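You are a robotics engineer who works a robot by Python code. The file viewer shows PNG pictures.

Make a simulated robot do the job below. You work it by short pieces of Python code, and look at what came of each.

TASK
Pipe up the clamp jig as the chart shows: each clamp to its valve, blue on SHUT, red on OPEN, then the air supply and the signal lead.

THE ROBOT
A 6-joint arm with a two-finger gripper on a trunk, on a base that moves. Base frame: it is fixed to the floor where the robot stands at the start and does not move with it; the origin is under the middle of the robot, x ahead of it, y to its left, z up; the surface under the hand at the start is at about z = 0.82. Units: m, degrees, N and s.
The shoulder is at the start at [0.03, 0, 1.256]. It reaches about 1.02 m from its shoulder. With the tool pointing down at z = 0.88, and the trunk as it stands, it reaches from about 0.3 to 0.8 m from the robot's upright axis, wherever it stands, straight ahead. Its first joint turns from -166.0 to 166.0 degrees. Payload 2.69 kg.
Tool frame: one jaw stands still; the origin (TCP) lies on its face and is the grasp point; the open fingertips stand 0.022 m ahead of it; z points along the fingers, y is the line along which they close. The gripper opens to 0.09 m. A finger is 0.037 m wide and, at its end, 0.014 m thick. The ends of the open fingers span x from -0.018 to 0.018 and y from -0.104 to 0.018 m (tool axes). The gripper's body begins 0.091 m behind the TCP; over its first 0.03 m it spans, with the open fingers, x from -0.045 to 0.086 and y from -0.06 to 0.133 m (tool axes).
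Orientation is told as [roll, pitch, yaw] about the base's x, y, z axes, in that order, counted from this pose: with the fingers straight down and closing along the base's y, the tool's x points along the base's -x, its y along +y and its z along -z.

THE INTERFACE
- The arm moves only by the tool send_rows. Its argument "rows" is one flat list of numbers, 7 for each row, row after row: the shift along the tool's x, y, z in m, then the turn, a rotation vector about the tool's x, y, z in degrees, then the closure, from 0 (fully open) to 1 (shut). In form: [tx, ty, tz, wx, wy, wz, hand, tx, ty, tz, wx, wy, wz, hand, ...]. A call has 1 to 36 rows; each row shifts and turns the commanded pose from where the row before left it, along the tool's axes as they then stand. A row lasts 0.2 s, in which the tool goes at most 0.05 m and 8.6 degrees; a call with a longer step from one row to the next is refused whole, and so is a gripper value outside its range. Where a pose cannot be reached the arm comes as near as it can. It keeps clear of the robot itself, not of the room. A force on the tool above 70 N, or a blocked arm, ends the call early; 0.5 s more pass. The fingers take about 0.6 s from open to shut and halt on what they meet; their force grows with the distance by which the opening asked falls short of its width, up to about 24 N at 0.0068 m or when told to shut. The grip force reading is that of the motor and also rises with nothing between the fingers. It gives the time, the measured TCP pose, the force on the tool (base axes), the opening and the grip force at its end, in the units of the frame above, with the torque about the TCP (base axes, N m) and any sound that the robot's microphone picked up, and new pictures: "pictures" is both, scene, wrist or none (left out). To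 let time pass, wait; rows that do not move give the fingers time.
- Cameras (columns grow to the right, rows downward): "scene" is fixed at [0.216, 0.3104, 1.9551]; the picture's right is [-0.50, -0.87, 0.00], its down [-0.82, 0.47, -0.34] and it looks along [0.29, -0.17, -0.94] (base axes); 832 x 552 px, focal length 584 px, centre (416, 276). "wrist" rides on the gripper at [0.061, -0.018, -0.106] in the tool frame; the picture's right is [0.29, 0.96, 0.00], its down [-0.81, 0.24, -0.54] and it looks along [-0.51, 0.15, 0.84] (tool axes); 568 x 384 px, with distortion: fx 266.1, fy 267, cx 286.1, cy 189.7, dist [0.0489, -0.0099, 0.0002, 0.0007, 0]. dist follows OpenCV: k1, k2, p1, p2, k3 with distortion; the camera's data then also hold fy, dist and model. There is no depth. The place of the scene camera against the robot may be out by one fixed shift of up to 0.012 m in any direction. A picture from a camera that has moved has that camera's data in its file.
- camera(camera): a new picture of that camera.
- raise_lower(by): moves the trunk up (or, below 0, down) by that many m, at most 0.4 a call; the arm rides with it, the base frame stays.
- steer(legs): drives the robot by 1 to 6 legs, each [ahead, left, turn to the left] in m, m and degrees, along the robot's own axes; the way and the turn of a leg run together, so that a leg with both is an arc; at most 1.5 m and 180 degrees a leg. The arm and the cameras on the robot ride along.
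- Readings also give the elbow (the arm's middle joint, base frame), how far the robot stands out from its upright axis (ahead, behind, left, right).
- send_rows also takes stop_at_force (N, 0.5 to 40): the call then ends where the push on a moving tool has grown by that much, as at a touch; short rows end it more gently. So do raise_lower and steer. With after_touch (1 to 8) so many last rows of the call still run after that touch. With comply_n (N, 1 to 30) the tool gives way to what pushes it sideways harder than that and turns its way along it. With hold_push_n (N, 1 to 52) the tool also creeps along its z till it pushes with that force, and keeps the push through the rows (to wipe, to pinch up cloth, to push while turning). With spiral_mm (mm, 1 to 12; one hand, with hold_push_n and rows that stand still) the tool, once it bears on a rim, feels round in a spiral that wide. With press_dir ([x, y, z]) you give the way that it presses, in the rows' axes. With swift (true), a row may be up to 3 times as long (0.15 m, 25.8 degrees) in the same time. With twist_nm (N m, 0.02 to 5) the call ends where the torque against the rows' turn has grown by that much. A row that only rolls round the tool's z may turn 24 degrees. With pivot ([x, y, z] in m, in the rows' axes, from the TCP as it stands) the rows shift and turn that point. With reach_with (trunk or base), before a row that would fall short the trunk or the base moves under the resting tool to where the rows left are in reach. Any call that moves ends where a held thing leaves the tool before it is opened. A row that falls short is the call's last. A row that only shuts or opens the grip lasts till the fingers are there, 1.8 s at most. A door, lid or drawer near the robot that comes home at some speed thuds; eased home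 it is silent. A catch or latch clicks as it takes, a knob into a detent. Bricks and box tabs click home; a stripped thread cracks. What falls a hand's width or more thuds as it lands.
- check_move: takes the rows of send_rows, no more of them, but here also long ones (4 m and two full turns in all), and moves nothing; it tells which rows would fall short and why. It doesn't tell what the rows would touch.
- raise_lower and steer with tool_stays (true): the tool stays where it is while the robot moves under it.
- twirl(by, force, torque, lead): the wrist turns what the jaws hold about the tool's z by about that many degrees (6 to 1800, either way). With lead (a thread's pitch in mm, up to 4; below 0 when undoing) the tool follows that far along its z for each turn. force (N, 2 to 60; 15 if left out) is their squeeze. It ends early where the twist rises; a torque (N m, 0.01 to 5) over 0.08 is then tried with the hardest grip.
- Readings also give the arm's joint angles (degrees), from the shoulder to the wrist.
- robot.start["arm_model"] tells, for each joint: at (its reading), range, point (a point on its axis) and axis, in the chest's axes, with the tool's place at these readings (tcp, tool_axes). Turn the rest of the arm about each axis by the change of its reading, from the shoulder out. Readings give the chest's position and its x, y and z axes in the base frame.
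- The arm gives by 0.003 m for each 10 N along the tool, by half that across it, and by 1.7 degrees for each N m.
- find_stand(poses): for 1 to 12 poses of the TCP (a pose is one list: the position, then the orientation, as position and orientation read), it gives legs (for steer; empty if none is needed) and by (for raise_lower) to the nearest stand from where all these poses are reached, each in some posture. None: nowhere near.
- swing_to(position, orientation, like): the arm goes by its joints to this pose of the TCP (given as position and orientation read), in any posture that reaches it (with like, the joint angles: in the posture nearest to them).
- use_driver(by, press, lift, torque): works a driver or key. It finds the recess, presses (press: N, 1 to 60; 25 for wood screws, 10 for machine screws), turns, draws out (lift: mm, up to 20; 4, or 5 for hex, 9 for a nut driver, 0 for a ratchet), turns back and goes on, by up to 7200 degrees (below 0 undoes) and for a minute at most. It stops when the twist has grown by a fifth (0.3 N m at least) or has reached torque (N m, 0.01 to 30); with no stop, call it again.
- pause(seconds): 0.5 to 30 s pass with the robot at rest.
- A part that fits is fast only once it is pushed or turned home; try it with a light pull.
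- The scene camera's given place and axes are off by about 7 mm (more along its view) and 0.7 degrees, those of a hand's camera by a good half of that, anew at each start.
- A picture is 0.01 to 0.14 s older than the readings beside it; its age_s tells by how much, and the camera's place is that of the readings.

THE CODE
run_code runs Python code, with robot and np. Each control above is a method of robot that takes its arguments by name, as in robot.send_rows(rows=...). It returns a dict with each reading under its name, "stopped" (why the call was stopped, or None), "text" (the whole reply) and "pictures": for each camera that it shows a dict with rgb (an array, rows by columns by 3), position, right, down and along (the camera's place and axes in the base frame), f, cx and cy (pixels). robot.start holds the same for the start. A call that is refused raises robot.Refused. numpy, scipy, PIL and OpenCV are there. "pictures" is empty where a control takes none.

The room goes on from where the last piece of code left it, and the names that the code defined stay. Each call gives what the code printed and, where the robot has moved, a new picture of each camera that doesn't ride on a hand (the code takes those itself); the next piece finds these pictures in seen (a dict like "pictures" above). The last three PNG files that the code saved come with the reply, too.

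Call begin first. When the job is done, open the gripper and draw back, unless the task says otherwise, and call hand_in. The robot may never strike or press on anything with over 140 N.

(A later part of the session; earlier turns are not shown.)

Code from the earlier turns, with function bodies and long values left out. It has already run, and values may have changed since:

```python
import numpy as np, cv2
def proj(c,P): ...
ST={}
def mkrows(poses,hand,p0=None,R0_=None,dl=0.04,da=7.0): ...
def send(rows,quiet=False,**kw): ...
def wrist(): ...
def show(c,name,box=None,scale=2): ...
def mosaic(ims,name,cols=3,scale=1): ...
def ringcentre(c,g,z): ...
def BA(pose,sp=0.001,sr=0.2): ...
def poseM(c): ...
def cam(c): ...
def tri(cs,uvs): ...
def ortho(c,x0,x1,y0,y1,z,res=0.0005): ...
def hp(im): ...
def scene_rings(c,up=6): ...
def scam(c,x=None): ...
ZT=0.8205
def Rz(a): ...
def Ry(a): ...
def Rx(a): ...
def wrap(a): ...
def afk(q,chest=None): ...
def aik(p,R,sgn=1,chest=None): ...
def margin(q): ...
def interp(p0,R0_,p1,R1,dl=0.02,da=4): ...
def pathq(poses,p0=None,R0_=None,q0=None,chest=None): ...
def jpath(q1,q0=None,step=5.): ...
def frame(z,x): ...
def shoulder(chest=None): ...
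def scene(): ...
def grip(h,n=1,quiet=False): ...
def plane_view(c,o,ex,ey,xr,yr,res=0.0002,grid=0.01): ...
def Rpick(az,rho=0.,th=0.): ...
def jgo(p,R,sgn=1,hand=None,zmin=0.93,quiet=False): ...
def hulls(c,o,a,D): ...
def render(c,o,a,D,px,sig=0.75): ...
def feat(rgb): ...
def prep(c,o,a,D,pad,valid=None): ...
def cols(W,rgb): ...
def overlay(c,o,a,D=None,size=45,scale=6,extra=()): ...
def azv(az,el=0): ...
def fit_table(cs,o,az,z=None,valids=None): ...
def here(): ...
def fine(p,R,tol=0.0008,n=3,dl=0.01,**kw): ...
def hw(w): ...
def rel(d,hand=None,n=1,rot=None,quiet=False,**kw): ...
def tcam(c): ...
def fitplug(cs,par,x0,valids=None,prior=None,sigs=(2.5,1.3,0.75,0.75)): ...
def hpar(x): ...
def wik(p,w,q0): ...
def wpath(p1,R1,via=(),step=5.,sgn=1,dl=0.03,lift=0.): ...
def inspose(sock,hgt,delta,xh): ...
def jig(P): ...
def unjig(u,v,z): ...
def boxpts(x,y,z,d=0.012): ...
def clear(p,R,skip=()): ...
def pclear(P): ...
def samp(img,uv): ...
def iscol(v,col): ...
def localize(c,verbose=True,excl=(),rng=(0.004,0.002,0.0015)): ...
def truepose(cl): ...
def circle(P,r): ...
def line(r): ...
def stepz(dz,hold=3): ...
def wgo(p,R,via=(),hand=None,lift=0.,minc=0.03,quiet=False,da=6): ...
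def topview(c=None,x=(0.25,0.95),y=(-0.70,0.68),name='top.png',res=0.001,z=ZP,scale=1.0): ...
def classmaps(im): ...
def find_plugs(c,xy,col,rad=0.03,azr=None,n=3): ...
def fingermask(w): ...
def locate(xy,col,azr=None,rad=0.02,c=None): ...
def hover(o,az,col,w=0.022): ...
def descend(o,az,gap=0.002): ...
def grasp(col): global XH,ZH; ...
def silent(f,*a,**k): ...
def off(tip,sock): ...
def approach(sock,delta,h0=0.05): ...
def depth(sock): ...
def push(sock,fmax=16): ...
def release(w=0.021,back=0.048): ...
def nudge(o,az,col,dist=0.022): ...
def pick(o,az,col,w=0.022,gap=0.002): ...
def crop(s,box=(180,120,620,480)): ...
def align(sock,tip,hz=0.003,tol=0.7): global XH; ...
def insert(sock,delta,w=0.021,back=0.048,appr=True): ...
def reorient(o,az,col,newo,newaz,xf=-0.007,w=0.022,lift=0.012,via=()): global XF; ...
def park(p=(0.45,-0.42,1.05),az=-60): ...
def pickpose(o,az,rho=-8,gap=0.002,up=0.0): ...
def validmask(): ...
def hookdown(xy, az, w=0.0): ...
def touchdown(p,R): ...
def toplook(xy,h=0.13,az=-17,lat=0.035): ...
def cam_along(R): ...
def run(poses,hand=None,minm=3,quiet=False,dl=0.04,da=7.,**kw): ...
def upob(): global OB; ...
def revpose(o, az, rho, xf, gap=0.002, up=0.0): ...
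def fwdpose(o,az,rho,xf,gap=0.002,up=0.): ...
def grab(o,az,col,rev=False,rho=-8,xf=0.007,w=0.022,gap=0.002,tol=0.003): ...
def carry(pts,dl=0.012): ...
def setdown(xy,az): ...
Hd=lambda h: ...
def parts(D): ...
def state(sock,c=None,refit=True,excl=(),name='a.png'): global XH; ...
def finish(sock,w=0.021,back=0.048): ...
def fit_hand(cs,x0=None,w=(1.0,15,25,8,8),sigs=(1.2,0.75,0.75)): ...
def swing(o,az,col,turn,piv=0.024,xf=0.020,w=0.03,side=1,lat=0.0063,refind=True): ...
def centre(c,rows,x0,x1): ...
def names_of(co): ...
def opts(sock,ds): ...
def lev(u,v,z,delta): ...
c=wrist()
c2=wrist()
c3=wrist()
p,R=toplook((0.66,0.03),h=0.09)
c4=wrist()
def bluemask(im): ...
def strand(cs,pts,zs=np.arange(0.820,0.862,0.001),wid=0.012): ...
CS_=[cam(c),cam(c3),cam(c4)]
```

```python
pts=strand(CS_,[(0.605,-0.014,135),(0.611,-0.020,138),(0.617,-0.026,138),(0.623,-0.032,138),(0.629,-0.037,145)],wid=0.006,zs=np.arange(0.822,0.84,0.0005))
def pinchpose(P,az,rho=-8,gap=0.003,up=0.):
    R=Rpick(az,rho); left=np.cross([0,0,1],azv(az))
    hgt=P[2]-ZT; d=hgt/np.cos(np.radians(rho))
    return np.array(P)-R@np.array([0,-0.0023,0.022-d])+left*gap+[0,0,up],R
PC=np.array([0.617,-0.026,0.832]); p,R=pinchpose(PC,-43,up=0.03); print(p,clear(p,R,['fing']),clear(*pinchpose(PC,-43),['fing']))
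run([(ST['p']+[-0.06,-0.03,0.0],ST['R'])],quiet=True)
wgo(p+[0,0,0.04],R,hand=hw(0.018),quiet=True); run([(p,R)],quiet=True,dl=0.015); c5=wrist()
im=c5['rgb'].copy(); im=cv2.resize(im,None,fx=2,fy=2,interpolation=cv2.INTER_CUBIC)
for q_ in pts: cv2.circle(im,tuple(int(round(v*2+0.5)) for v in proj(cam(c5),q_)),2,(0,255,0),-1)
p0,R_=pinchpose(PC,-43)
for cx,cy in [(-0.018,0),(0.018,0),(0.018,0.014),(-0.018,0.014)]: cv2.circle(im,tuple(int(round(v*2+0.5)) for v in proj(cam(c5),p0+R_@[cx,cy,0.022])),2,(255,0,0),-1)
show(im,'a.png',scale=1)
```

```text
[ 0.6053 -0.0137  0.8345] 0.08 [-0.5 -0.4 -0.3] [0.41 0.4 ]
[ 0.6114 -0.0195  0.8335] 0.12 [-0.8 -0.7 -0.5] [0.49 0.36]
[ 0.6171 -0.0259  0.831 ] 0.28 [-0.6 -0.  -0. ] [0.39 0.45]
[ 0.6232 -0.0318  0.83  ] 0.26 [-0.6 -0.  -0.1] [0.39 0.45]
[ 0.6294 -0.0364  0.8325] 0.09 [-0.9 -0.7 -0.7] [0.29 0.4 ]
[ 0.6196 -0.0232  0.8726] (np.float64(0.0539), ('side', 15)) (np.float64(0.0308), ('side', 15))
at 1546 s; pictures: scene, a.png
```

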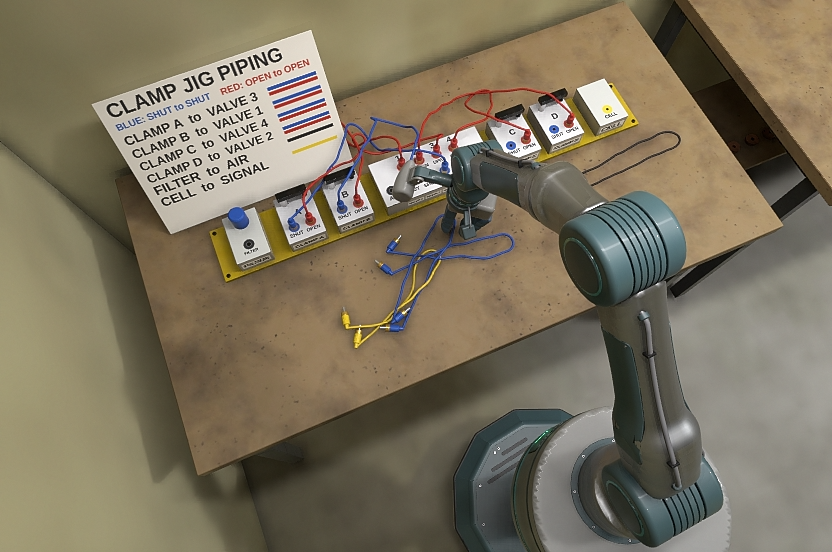

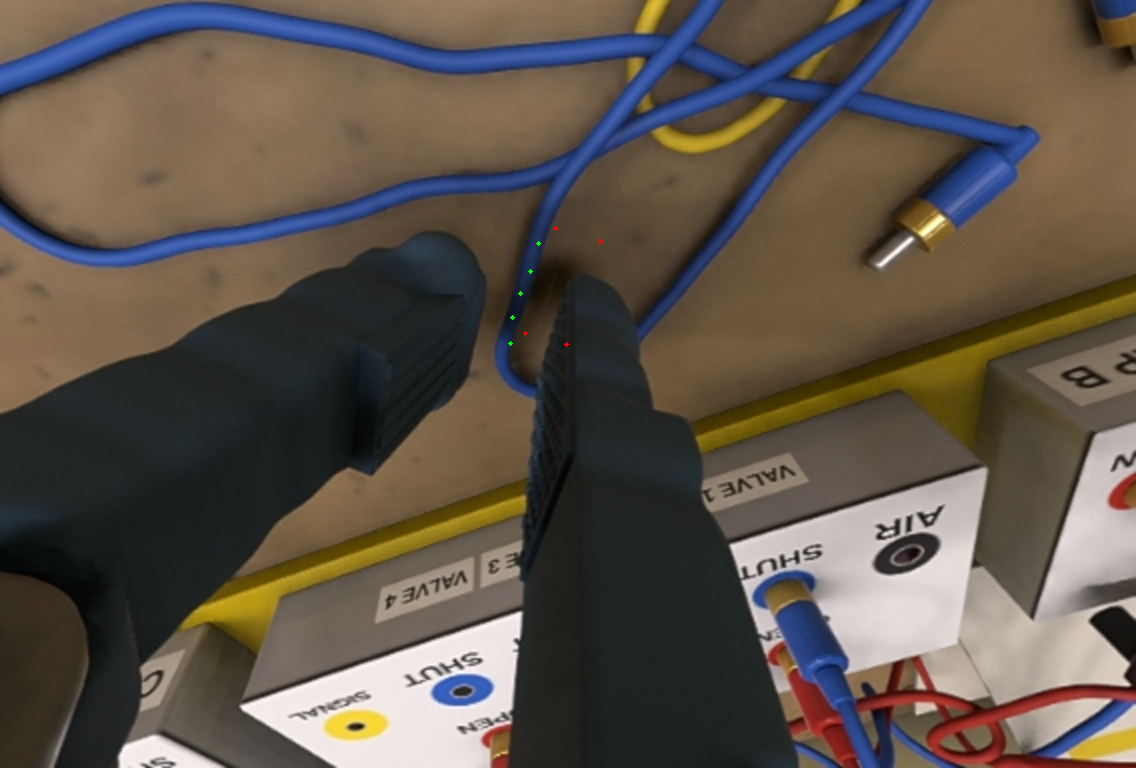

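```python
PC=np.array([0.6145,-0.0232,0.832]); p,R=pinchpose(PC,-44,gap=0.0035)
pm,Rm=poseM(c5); send(mkrows([(p+[0,0,0.018],R)],ST['hand'],p0=pm,R0_=Rm,dl=0.007,da=4),quiet=True); c6=wrist()
pm,Rm=poseM(c6); e=p-pm; print(e*1000)
if np.linalg.norm(e[:2])>0.0007: rel([e[0],e[1],0],quiet=True)
r=silent(rel,[0,0,e[2]-0.007],n=int(-(e[2]-0.007)/0.0015),stop_at_force=3); print('touch',ST['p'][2]-p[2])
rel([0,0,0.0006],quiet=True); c7=wrist(); grip(1.0,2); c8=wrist(); rel([0,0,0.02],n=4,quiet=True); c9=wrist(); print(ST['r']['width'])
mosaic([cv2.resize(x['rgb'][80:280,170:370],(400,400),interpolation=cv2.INTER_CUBIC) for x in (c6,c7,c8,c9)],'a.png',cols=4)
```

```text
[ -0.8778  -0.1199 -18.4174]
touch 0.0002940043554773286
t 1551.7 p [0.6191, -0.0187, 0.8427] F [-0.4, -0.1, 0.4] T [0.01, 0.0, -0.01] w 0.0027 ['mean force: [-0.08, -0.15, 0.07]']
0.0027
at 1553 s; pictures: scene, a.png
```

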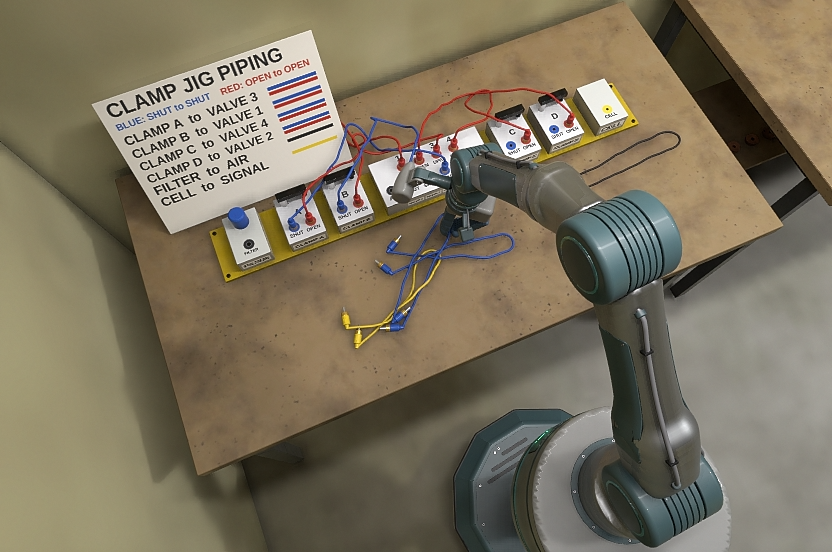

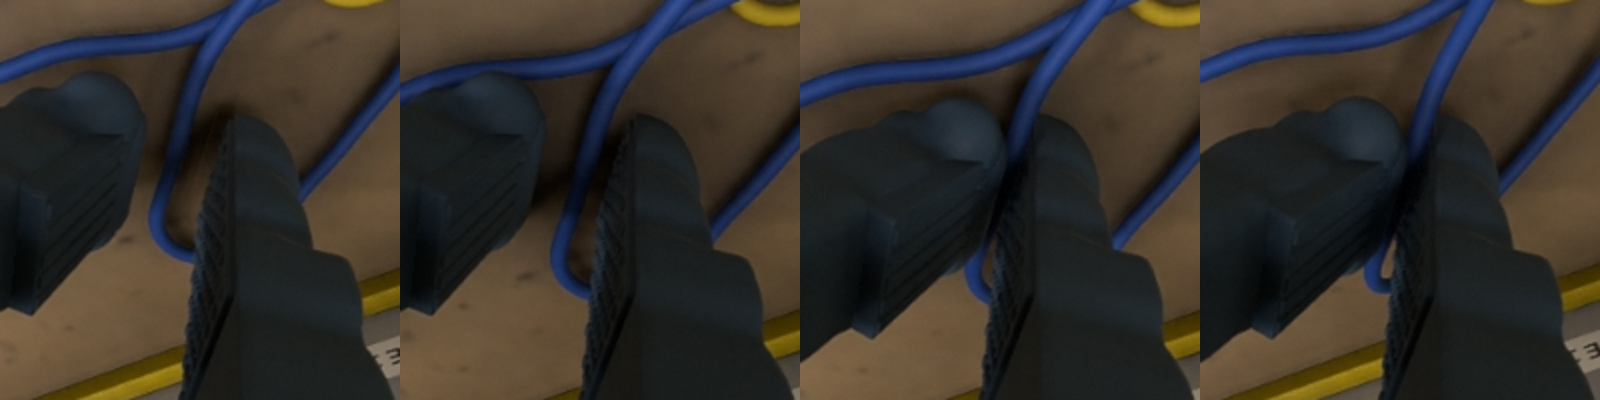

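```python
Rp=ST['R'].copy(); ims=[]; ws=[]
for p in [(0.60,0.0,0.93),(0.585,0.03,1.01),(0.575,0.045,1.09)]:
    run([(np.array(p),Rp)],dl=0.007,quiet=True); ims.append(crop(scene(),(300,150,600,400))); ws.append(wrist()['rgb']); print(ST['r']['width'])
mosaic(ims,'b.png',cols=3,scale=1.8); mosaic(ws,'a.png',cols=3)
```

```text
0.0027
0.0027
0.0027
at 1563 s; pictures: scene, b.png, a.png
```

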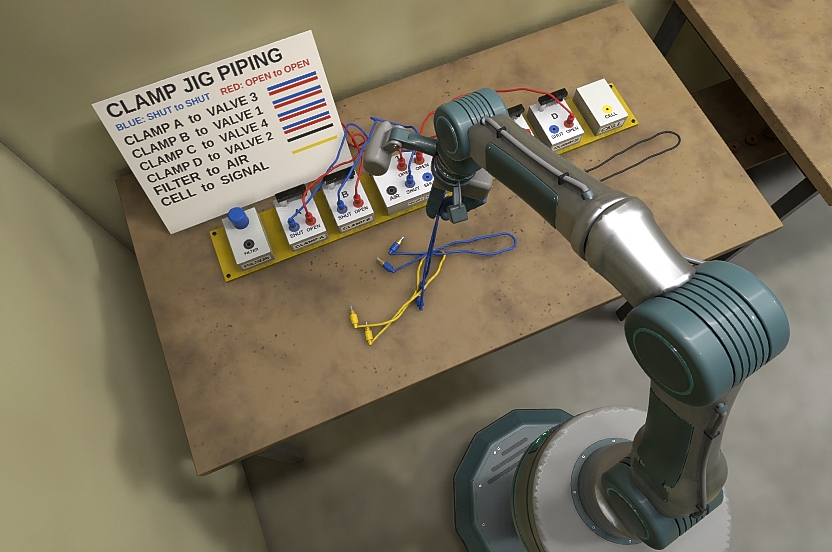

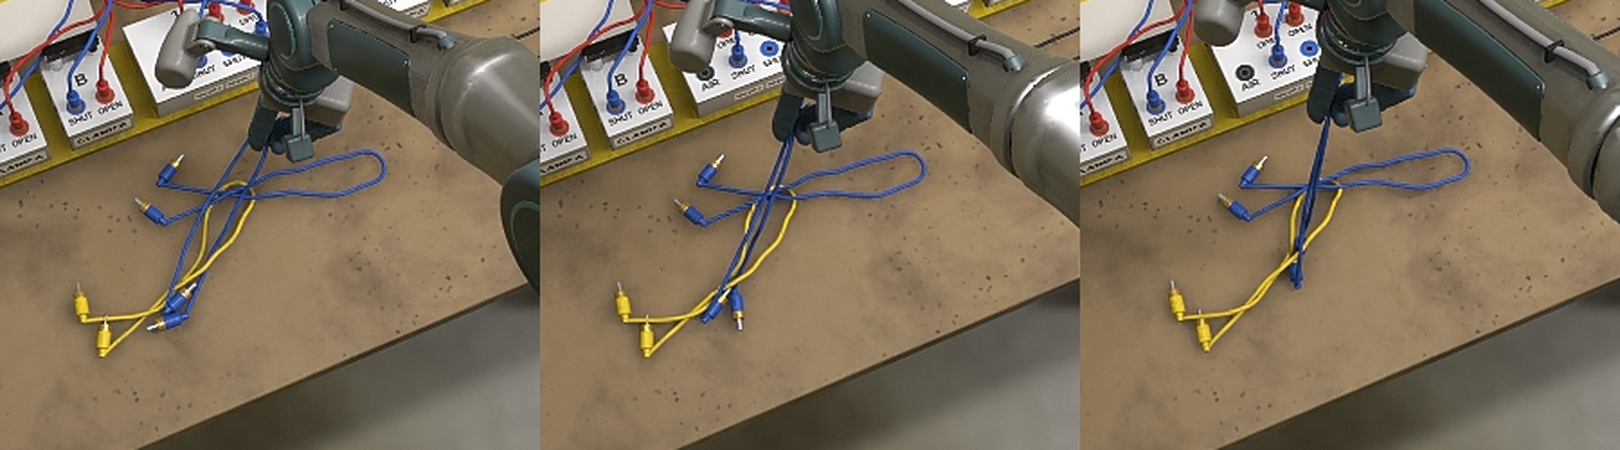

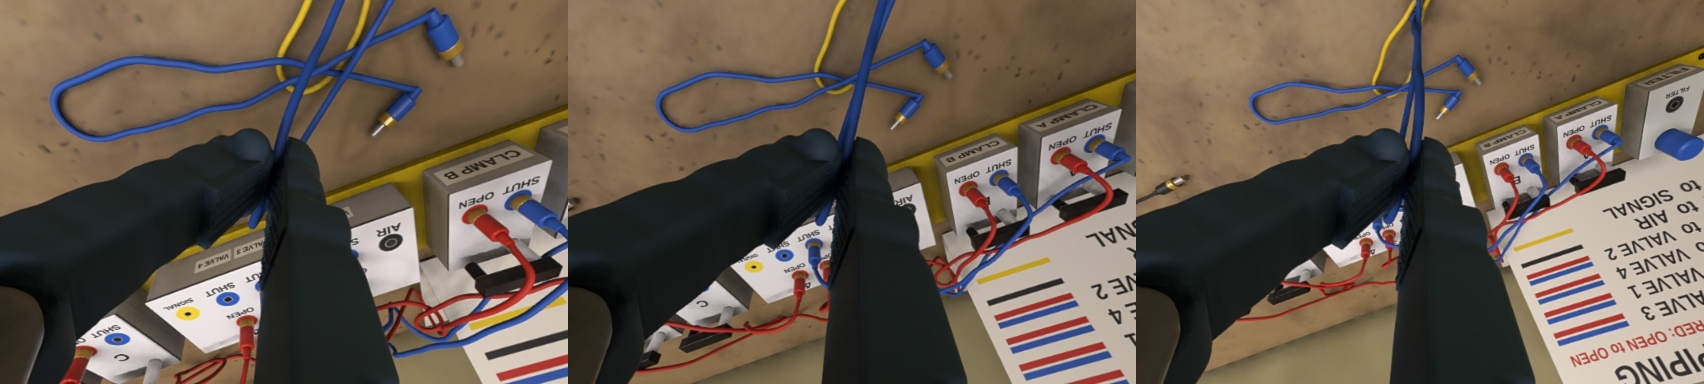

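```python
ims=[]; ws=[]
for p in [(0.57,0.045,1.15),(0.56,0.03,1.22)]:
    run([(np.array(p),Rp)],dl=0.007,quiet=True); ims.append(crop(scene(),(300,150,600,400))); ws.append(wrist()['rgb']); print(ST['r']['width'])
mosaic(ims,'b.png',cols=2,scale=2.6); mosaic(ws,'a.png',cols=2,scale=1.3)
```

```text
0.0027
0.0027
at 1570 s; pictures: scene, b.png, a.png
```

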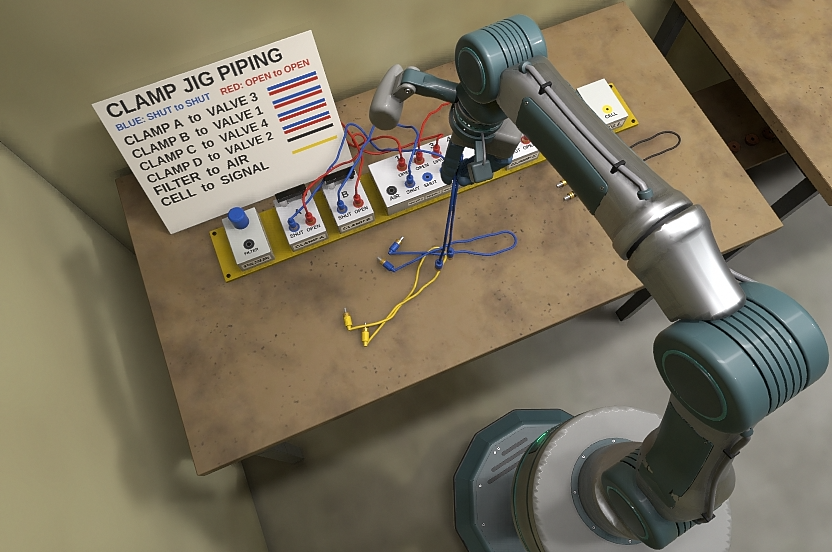

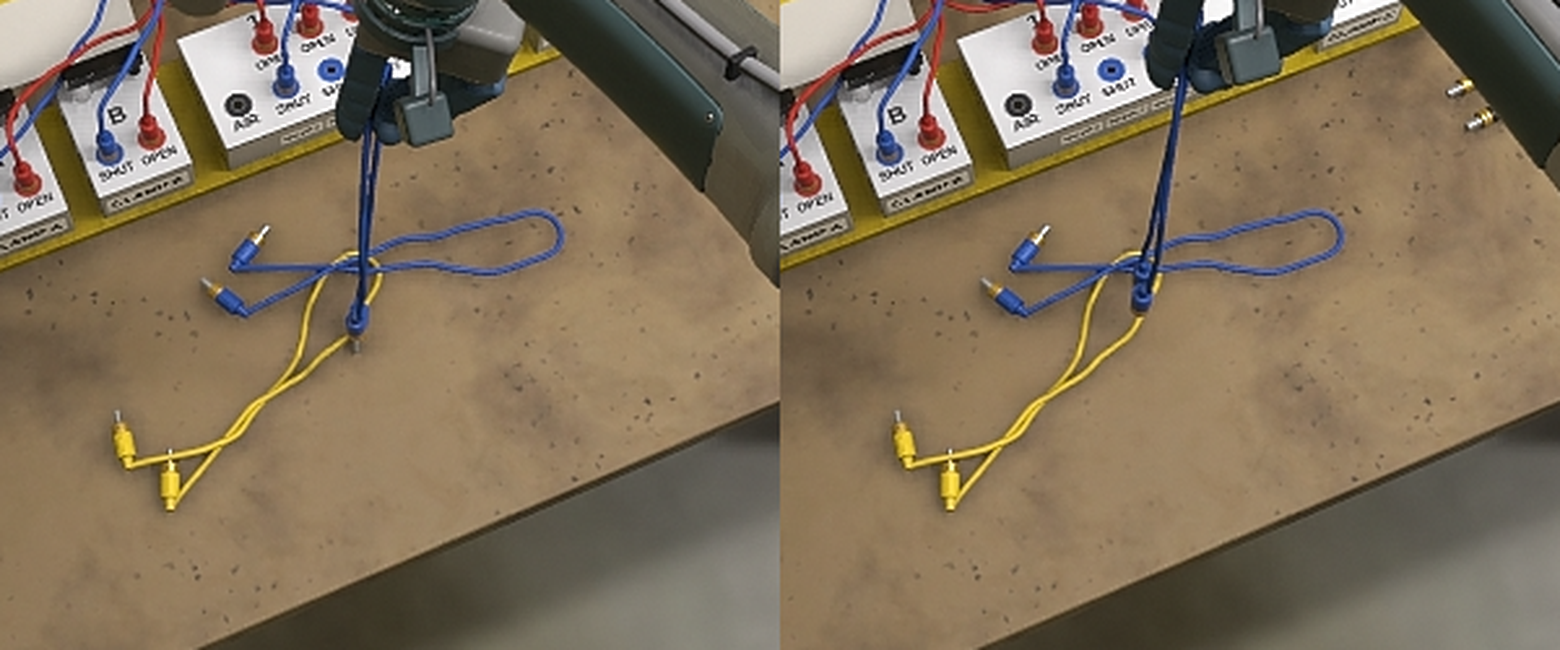

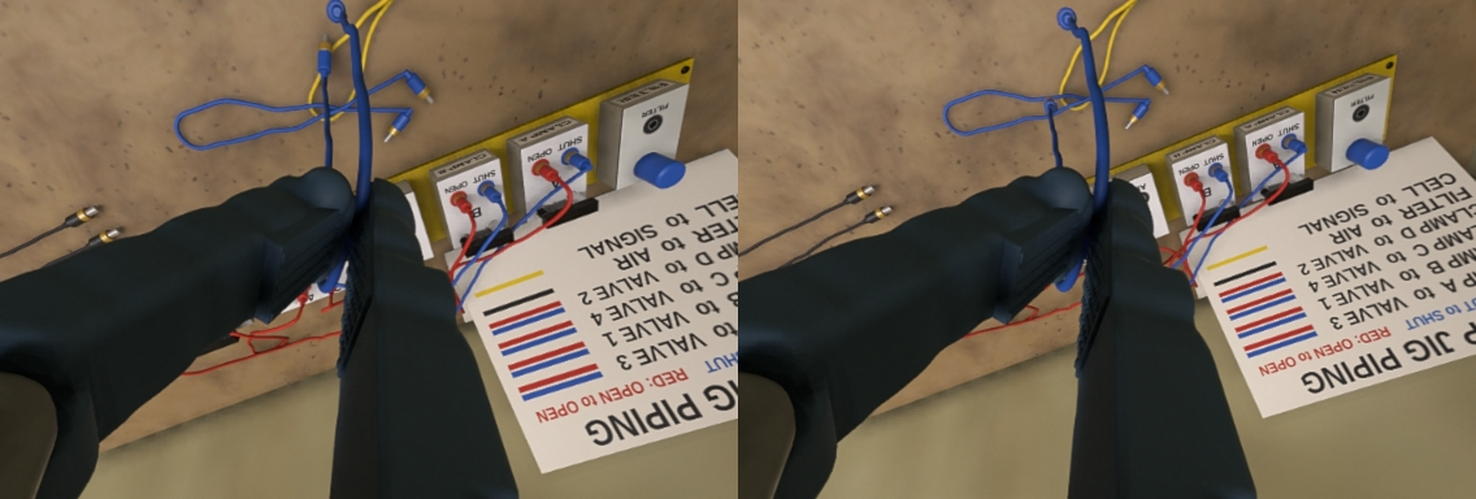

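```python
Rl=Rpick(-8,-8)
run([(np.array([0.50,-0.02,1.23]),Rpick(-25,-8)),(np.array([0.445,-0.05,1.22]),Rl)],dl=0.01,quiet=True); robot.pause(seconds=1.5)
s1=scene()
run([(np.array([0.445,-0.06,1.185]),Rl),(np.array([0.44,-0.16,1.12]),Rl),(np.array([0.435,-0.29,1.0]),Rl),(np.array([0.43,-0.40,0.87]),Rl),(np.array([0.43,-0.42,0.855]),Rl)],dl=0.01,quiet=True)
s2=scene(); c=wrist()
mosaic([crop(s1,(380,100,800,400)),crop(s2,(380,100,800,400))],'b.png',cols=2,scale=1.8); show(c,'a.png',scale=1.5)
```

```text
at 1592 s; pictures: scene, b.png, a.png
```

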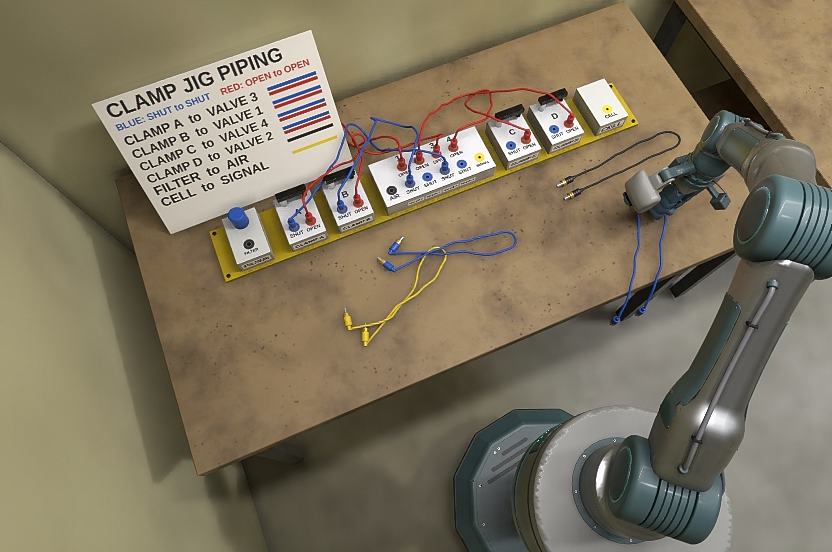

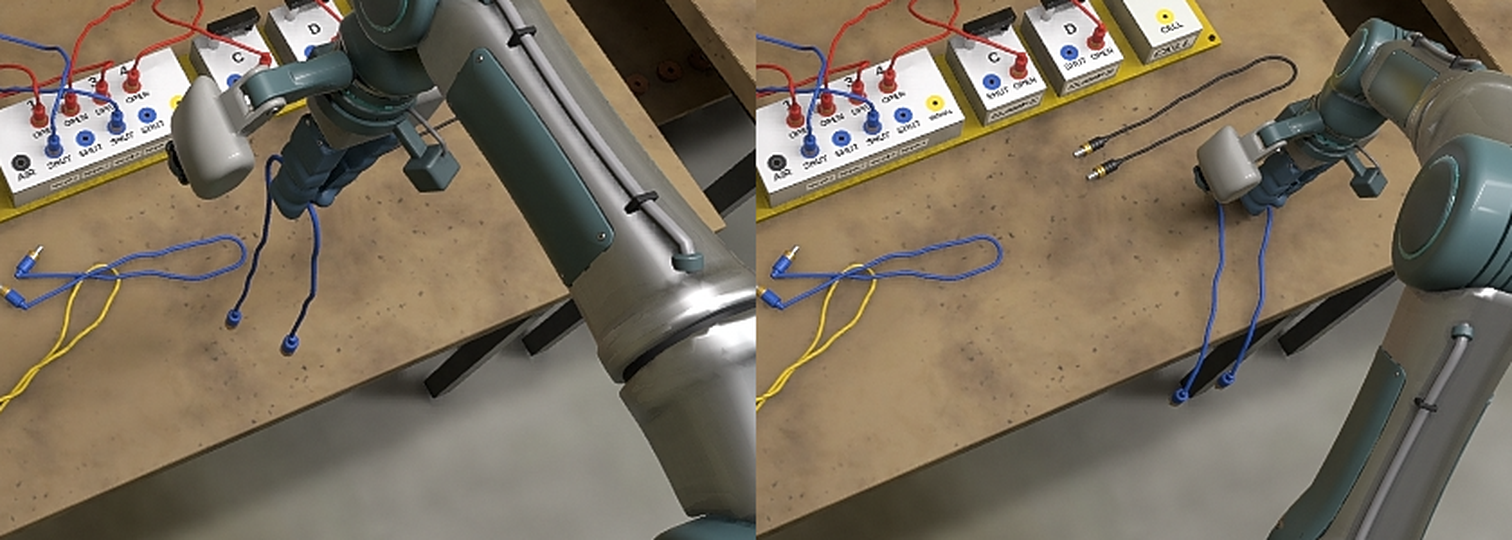

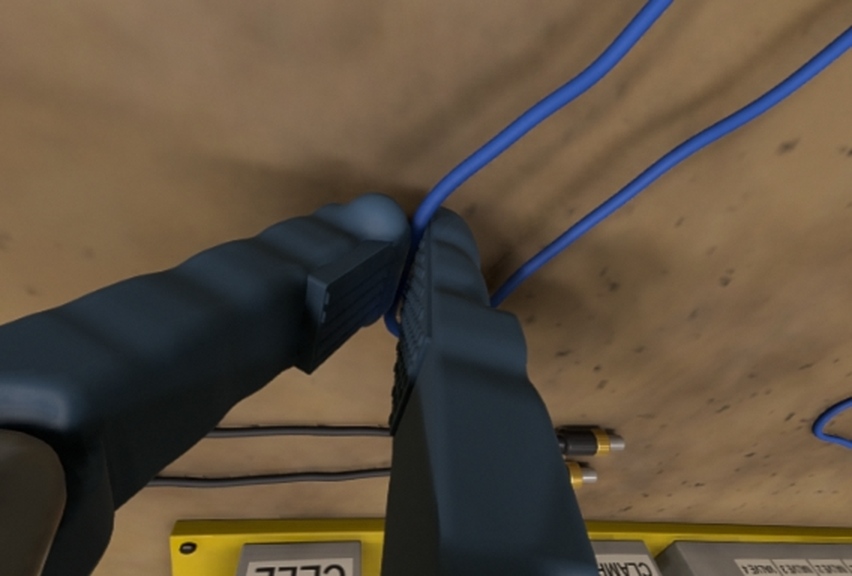

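```python
run([(np.array([0.46,-0.41,0.95]),Rpick(-25,-8)),(np.array([0.48,-0.36,1.08]),Rpick(-55,-8)),(np.array([0.47,-0.22,1.17]),Rpick(-75,-8))],dl=0.01,da=3,quiet=True); robot.pause(seconds=1)
s2=scene(); c=wrist(); print(ST['r']['width'])
show(crop(s2,(380,100,800,400)),'b.png',scale=2.5); show(c,'a.png',scale=1.5)
```

```text
0.0027
at 1604 s; pictures: scene, b.png, a.png
```

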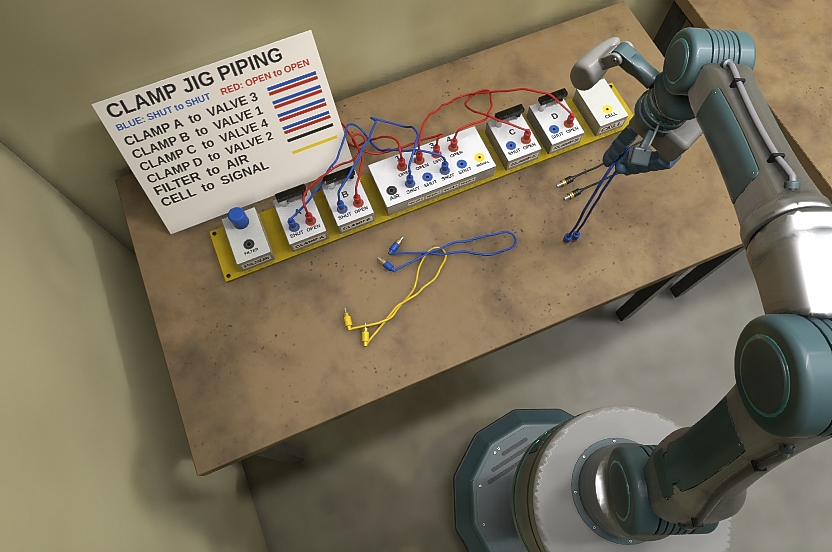

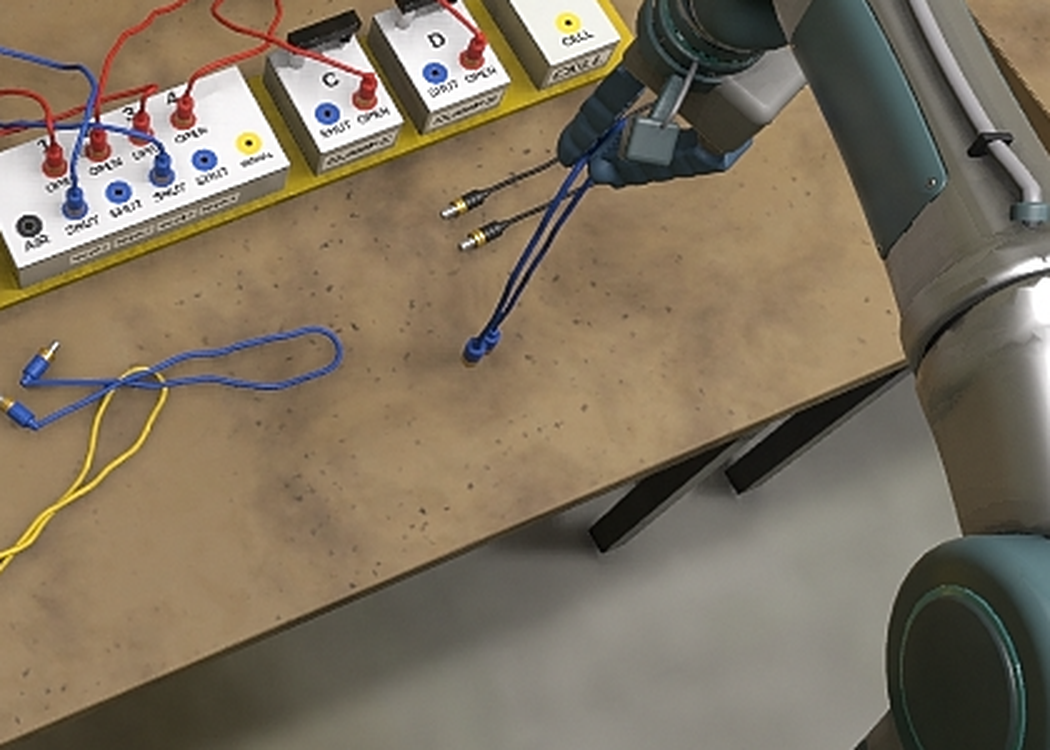

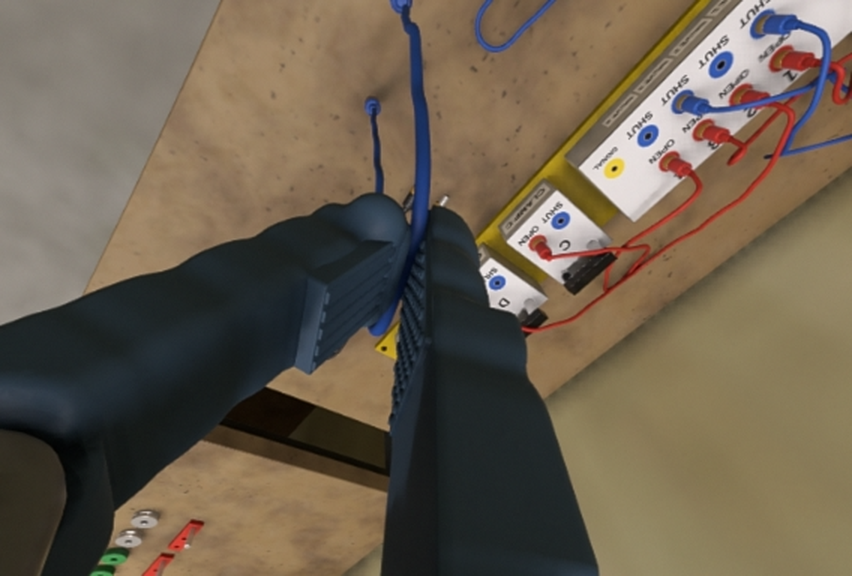

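```python
Rl=Rpick(-68,-8)
run([(np.array([0.47,-0.2,1.21]),Rl),(np.array([0.45,-0.06,1.21]),Rl)],dl=0.01,quiet=True); robot.pause(seconds=1)
run([(np.array([0.45,-0.07,1.17]),Rl),(np.array([0.45,-0.17,1.11]),Rl),(np.array([0.45,-0.27,1.02]),Rl)],dl=0.01,quiet=True)
s1=scene()
run([(np.array([0.45,-0.34,0.94]),Rl)],dl=0.01,quiet=True)
s2=scene(); c=wrist()
mosaic([crop(s1,(380,100,800,400)),crop(s2,(380,100,800,400))],'b.png',cols=2,scale=1.8); show(c,'a.png',scale=1.5)
```

```text
at 1624 s; pictures: scene, b.png, a.png
```

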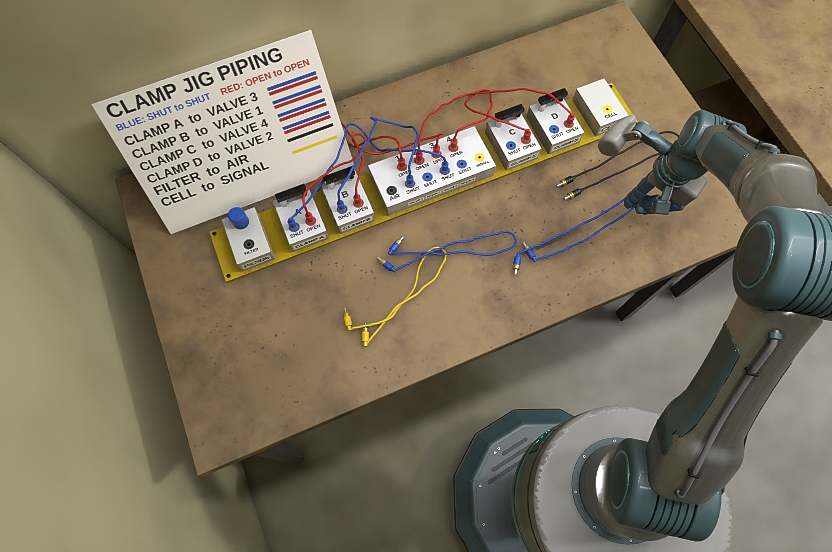

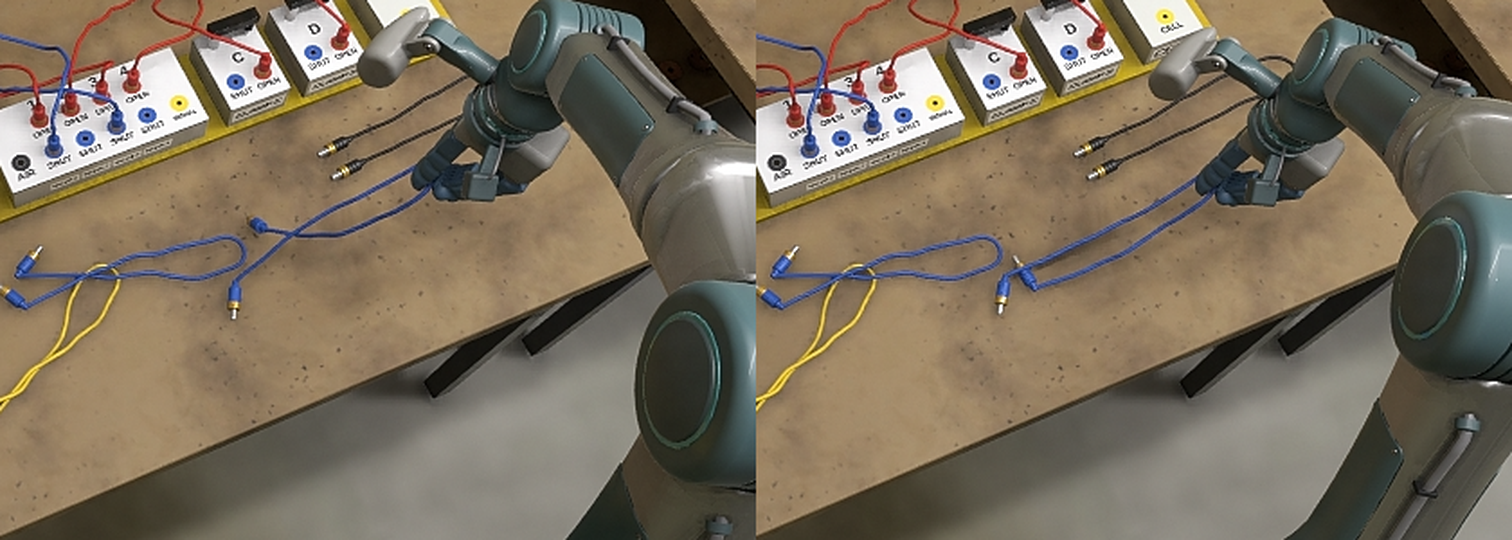

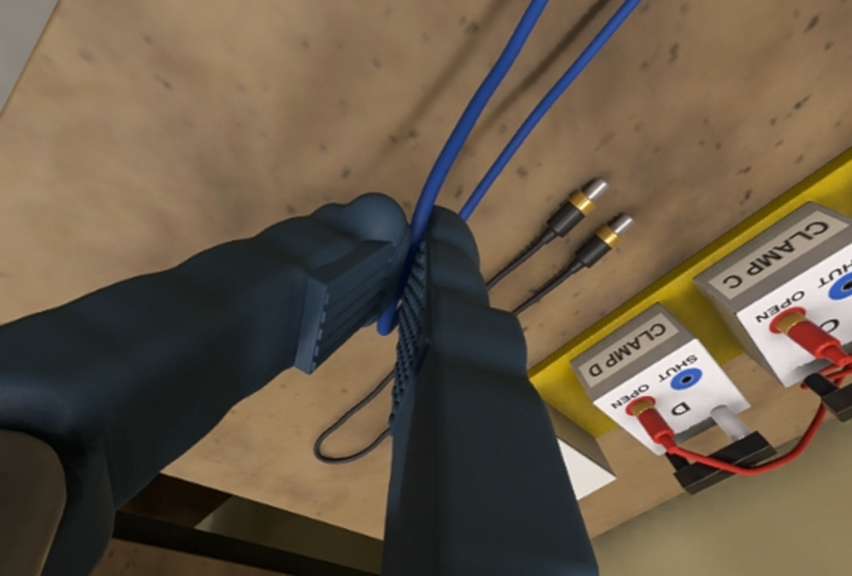

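```python
Rl=Rpick(-63,-8)
run([(np.array([0.44,-0.42,0.88]),Rl),(np.array([0.43,-0.50,0.852]),Rl)],dl=0.008,quiet=True)
s1=scene()
grip(hw(0.02),2,quiet=True); rel(-ST['R'][:,1]*np.array([1,1,0])*0.002,quiet=True); rel([0,0,0.06],n=6,quiet=True)
c=wrist(); s2=scene()
mosaic([crop(s1,(380,100,800,400)),crop(s2,(380,100,800,400))],'b.png',cols=2,scale=1.8); show(c,'a.png',scale=1.5)
topview(s2,x=(0.28,0.72),y=(-0.62,0.36),res=0.0008,name='c.png')
```

```text
at 1632 s; pictures: scene, b.png, a.png, c.png
```

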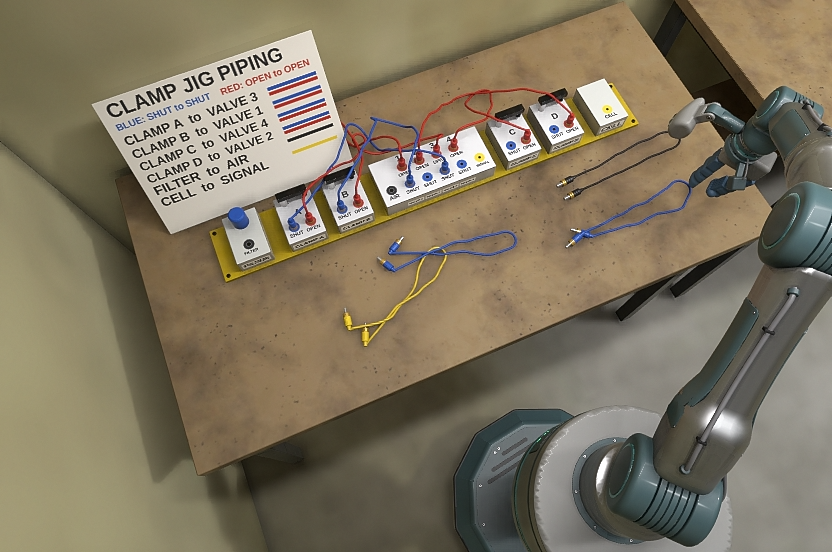

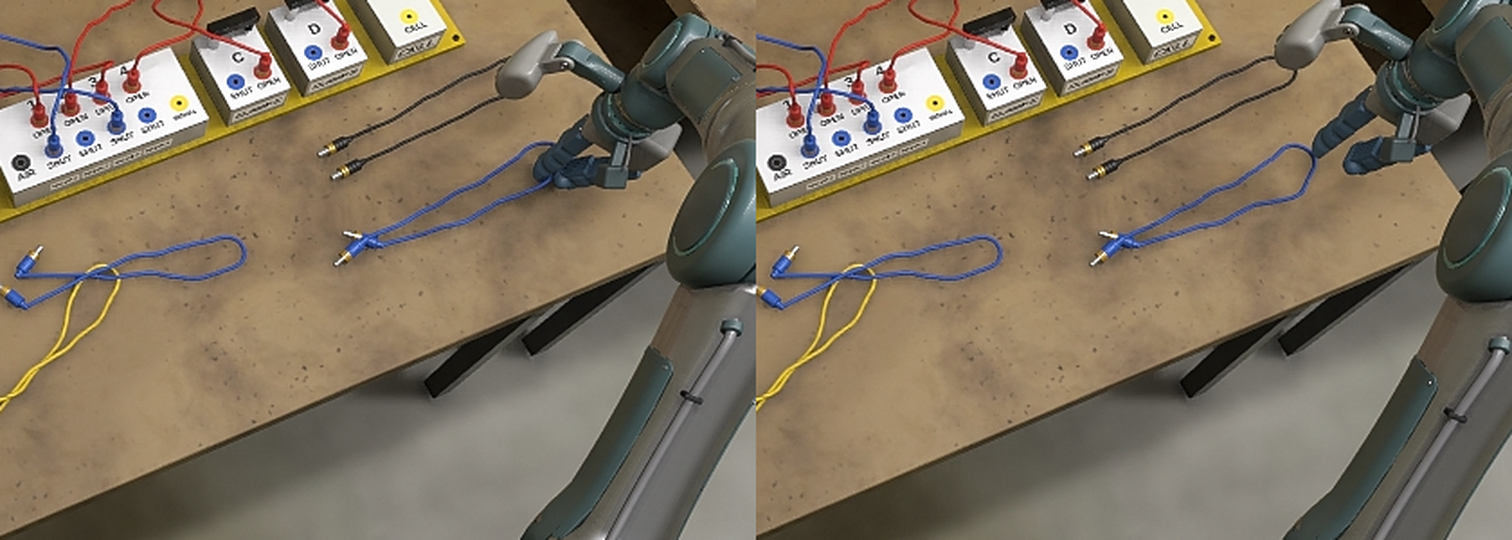

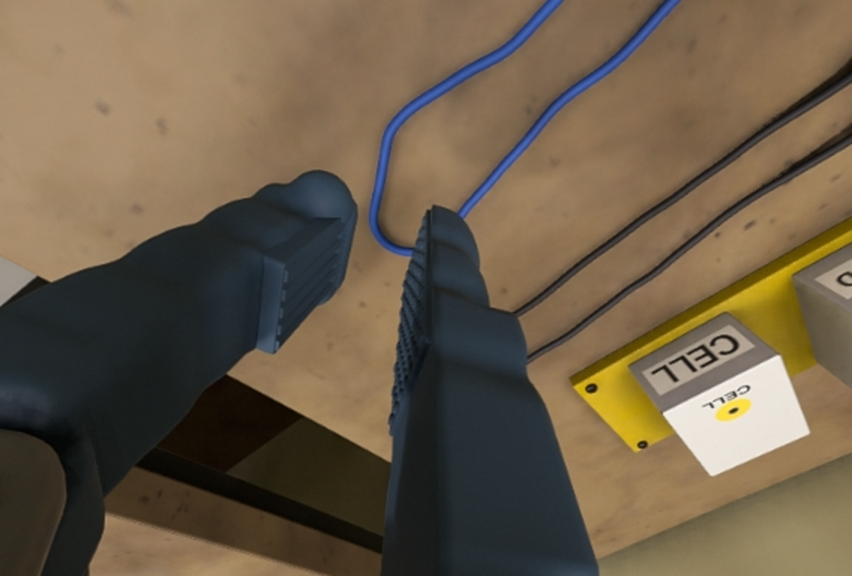

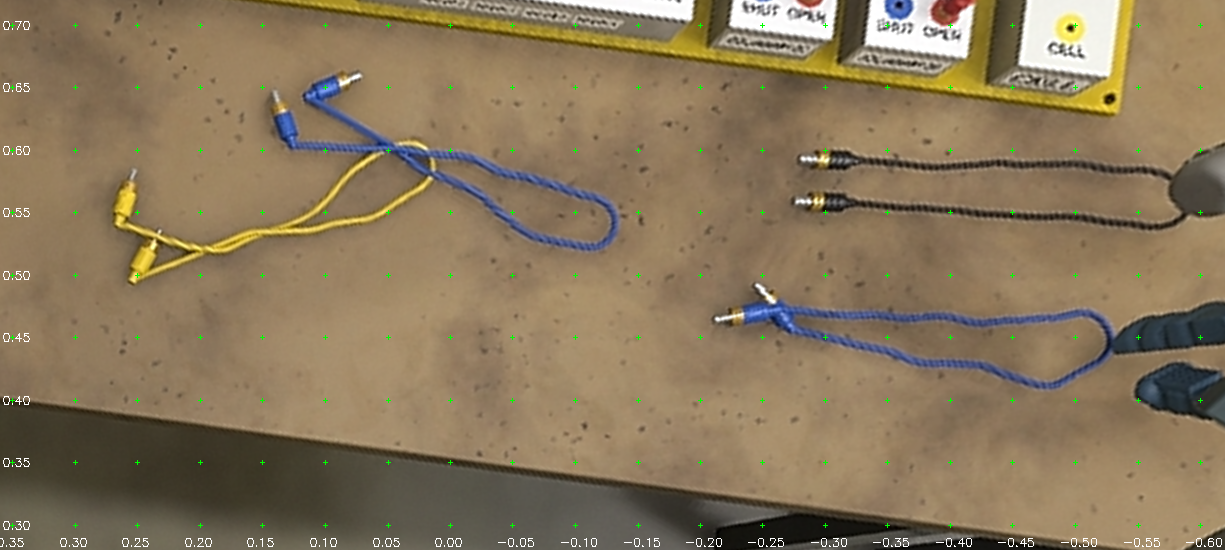

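```python
p,R=toplook((0.47,-0.24),h=0.06,az=60)
wgo(p,R,hand=hw(0.09),quiet=True,lift=0.05); c=wrist(); show(c,'a.png',scale=2)
topview(cam(c),x=(0.42,0.53),y=(-0.32,-0.17),res=0.00015,name='b.png')
print(find_plugs(cam(c),(0.47,-0.235),'b',0.03,n=3))
```

```text
Traceback (most recent call last):
  File "code142", line 3, in <module>
    wgo(p,R,hand=hw(0.09),quiet=True,lift=0.05); c=wrist(); show(c,'a.png',scale=2)
    ~~~^^^^^^^^^^^^^^^^^^^^^^^^^^^^^^^^^^^^^^^^
  File "code27", line 4, in wgo
    if cl[0]<minc: raise RuntimeError(f'clearance {cl}')
                   ^^^^^^^^^^^^^^^^^^^^^^^^^^^^^^^^^^^^^
RuntimeError: clearance (np.float64(0.028), ('fing', 'table'))
at 1632 s; pictures: none, as the robot has not moved
```

```python
p,R=toplook((0.47,-0.24),h=0.075,az=60)
wgo(p,R,hand=hw(0.09),quiet=True,lift=0.05); c=wrist(); show(c,'a.png',scale=2)
topview(cam(c),x=(0.42,0.53),y=(-0.32,-0.17),res=0.00015,name='b.png')
print(find_plugs(cam(c),(0.47,-0.235),'b',0.03,n=3))
```

```text
[(array([ 0.4671, -0.2218,  0.828 ]), 96.0, 1.92), (array([ 0.4846, -0.2519,  0.828 ]), 36.0, 1.51), (array([ 0.4566, -0.2281,  0.828 ]), 144.0, 1.01)]
at 1637 s; pictures: scene, a.png, b.png
```

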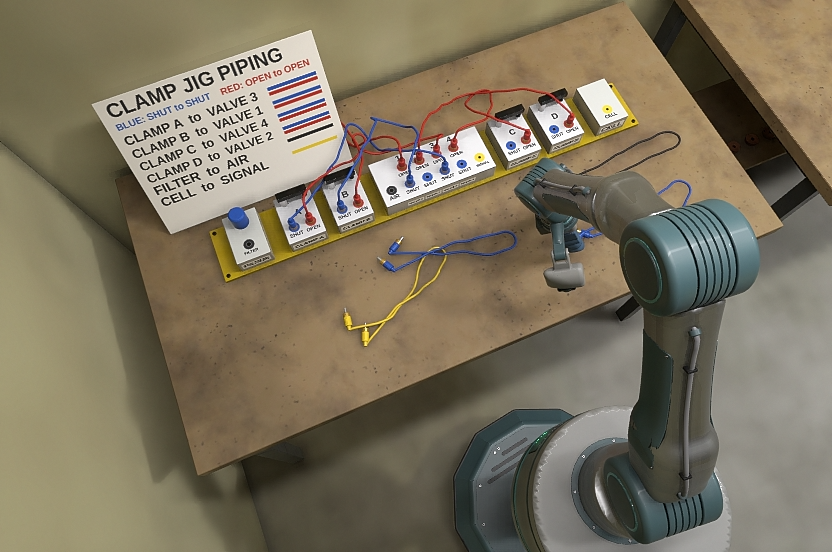

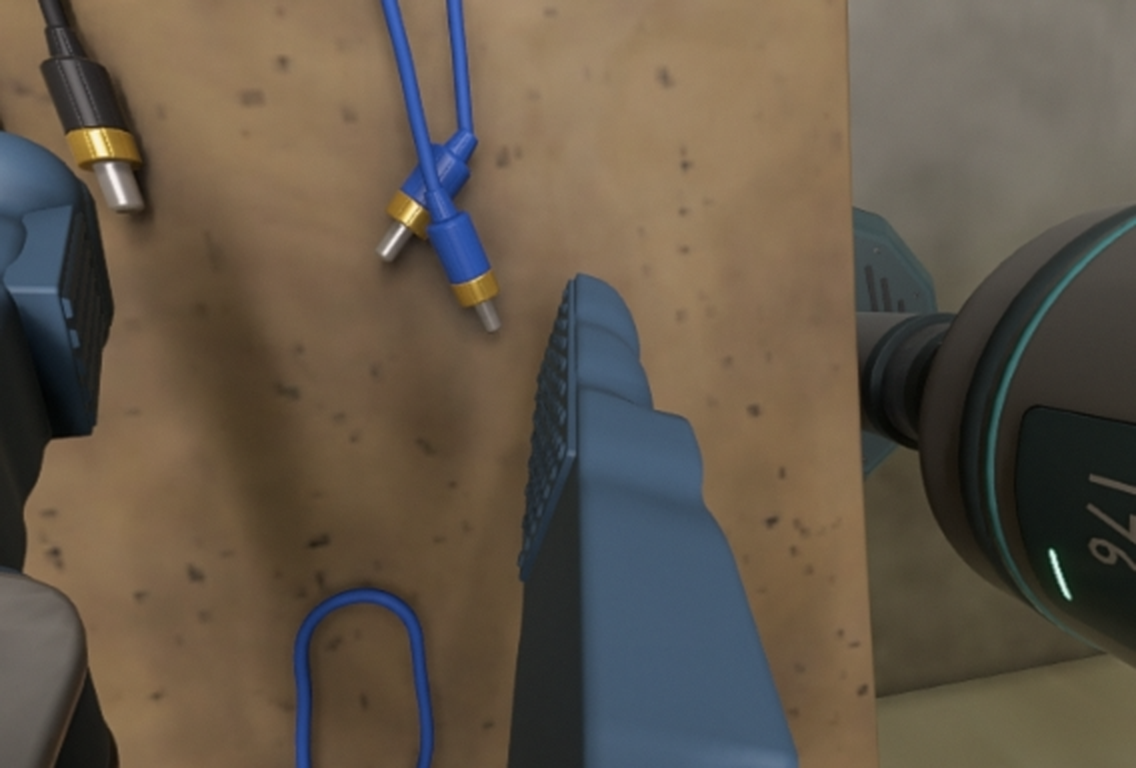

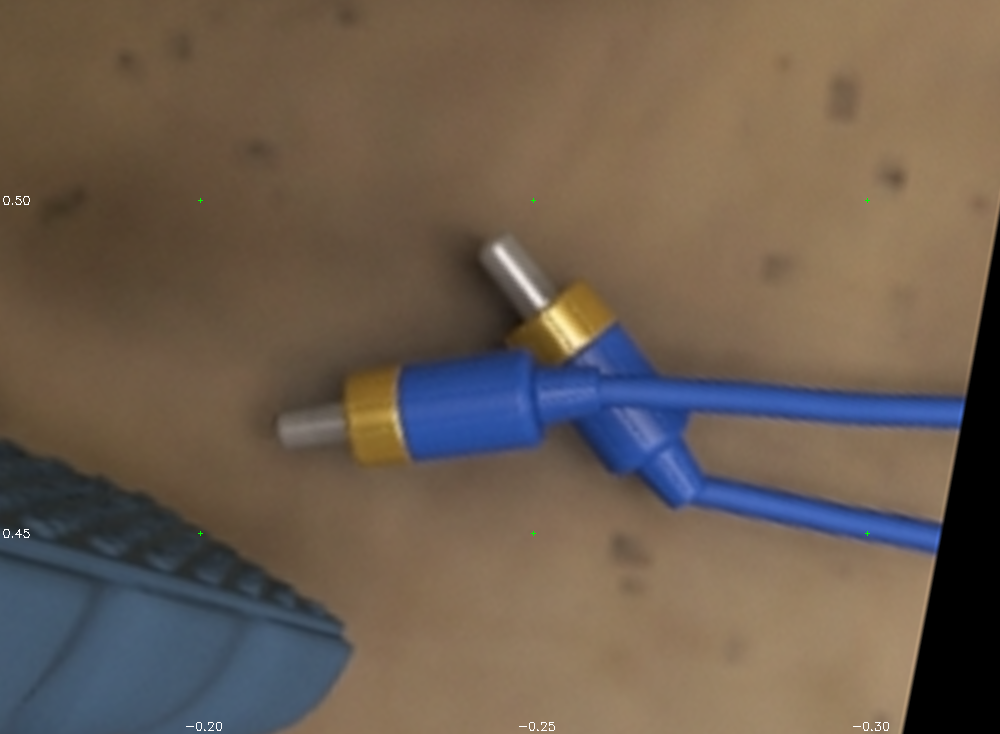

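```python
o,az=grab(np.array([0.4671,-0.2218]),96,'b',rev=False,rho=-8,xf=-0.002,w=0.022)
carry([(0.44,-0.195,105,0.02),(0.42,-0.17,110,0.015)],dl=0.008)
setdown((0.42,-0.17),110)
c=wrist(); show(c,'b.png',scale=1.5)
```

```text
clear (np.float64(0.1025), ('body', 'table'))
plug [ 0.4659 -0.2217  0.828 ] 94.7 score 1.84 cost 0.14
touch mm -0.5
width 0.0122
set down at z 0.8434
at 1657 s; pictures: scene, a.png, b.png
```

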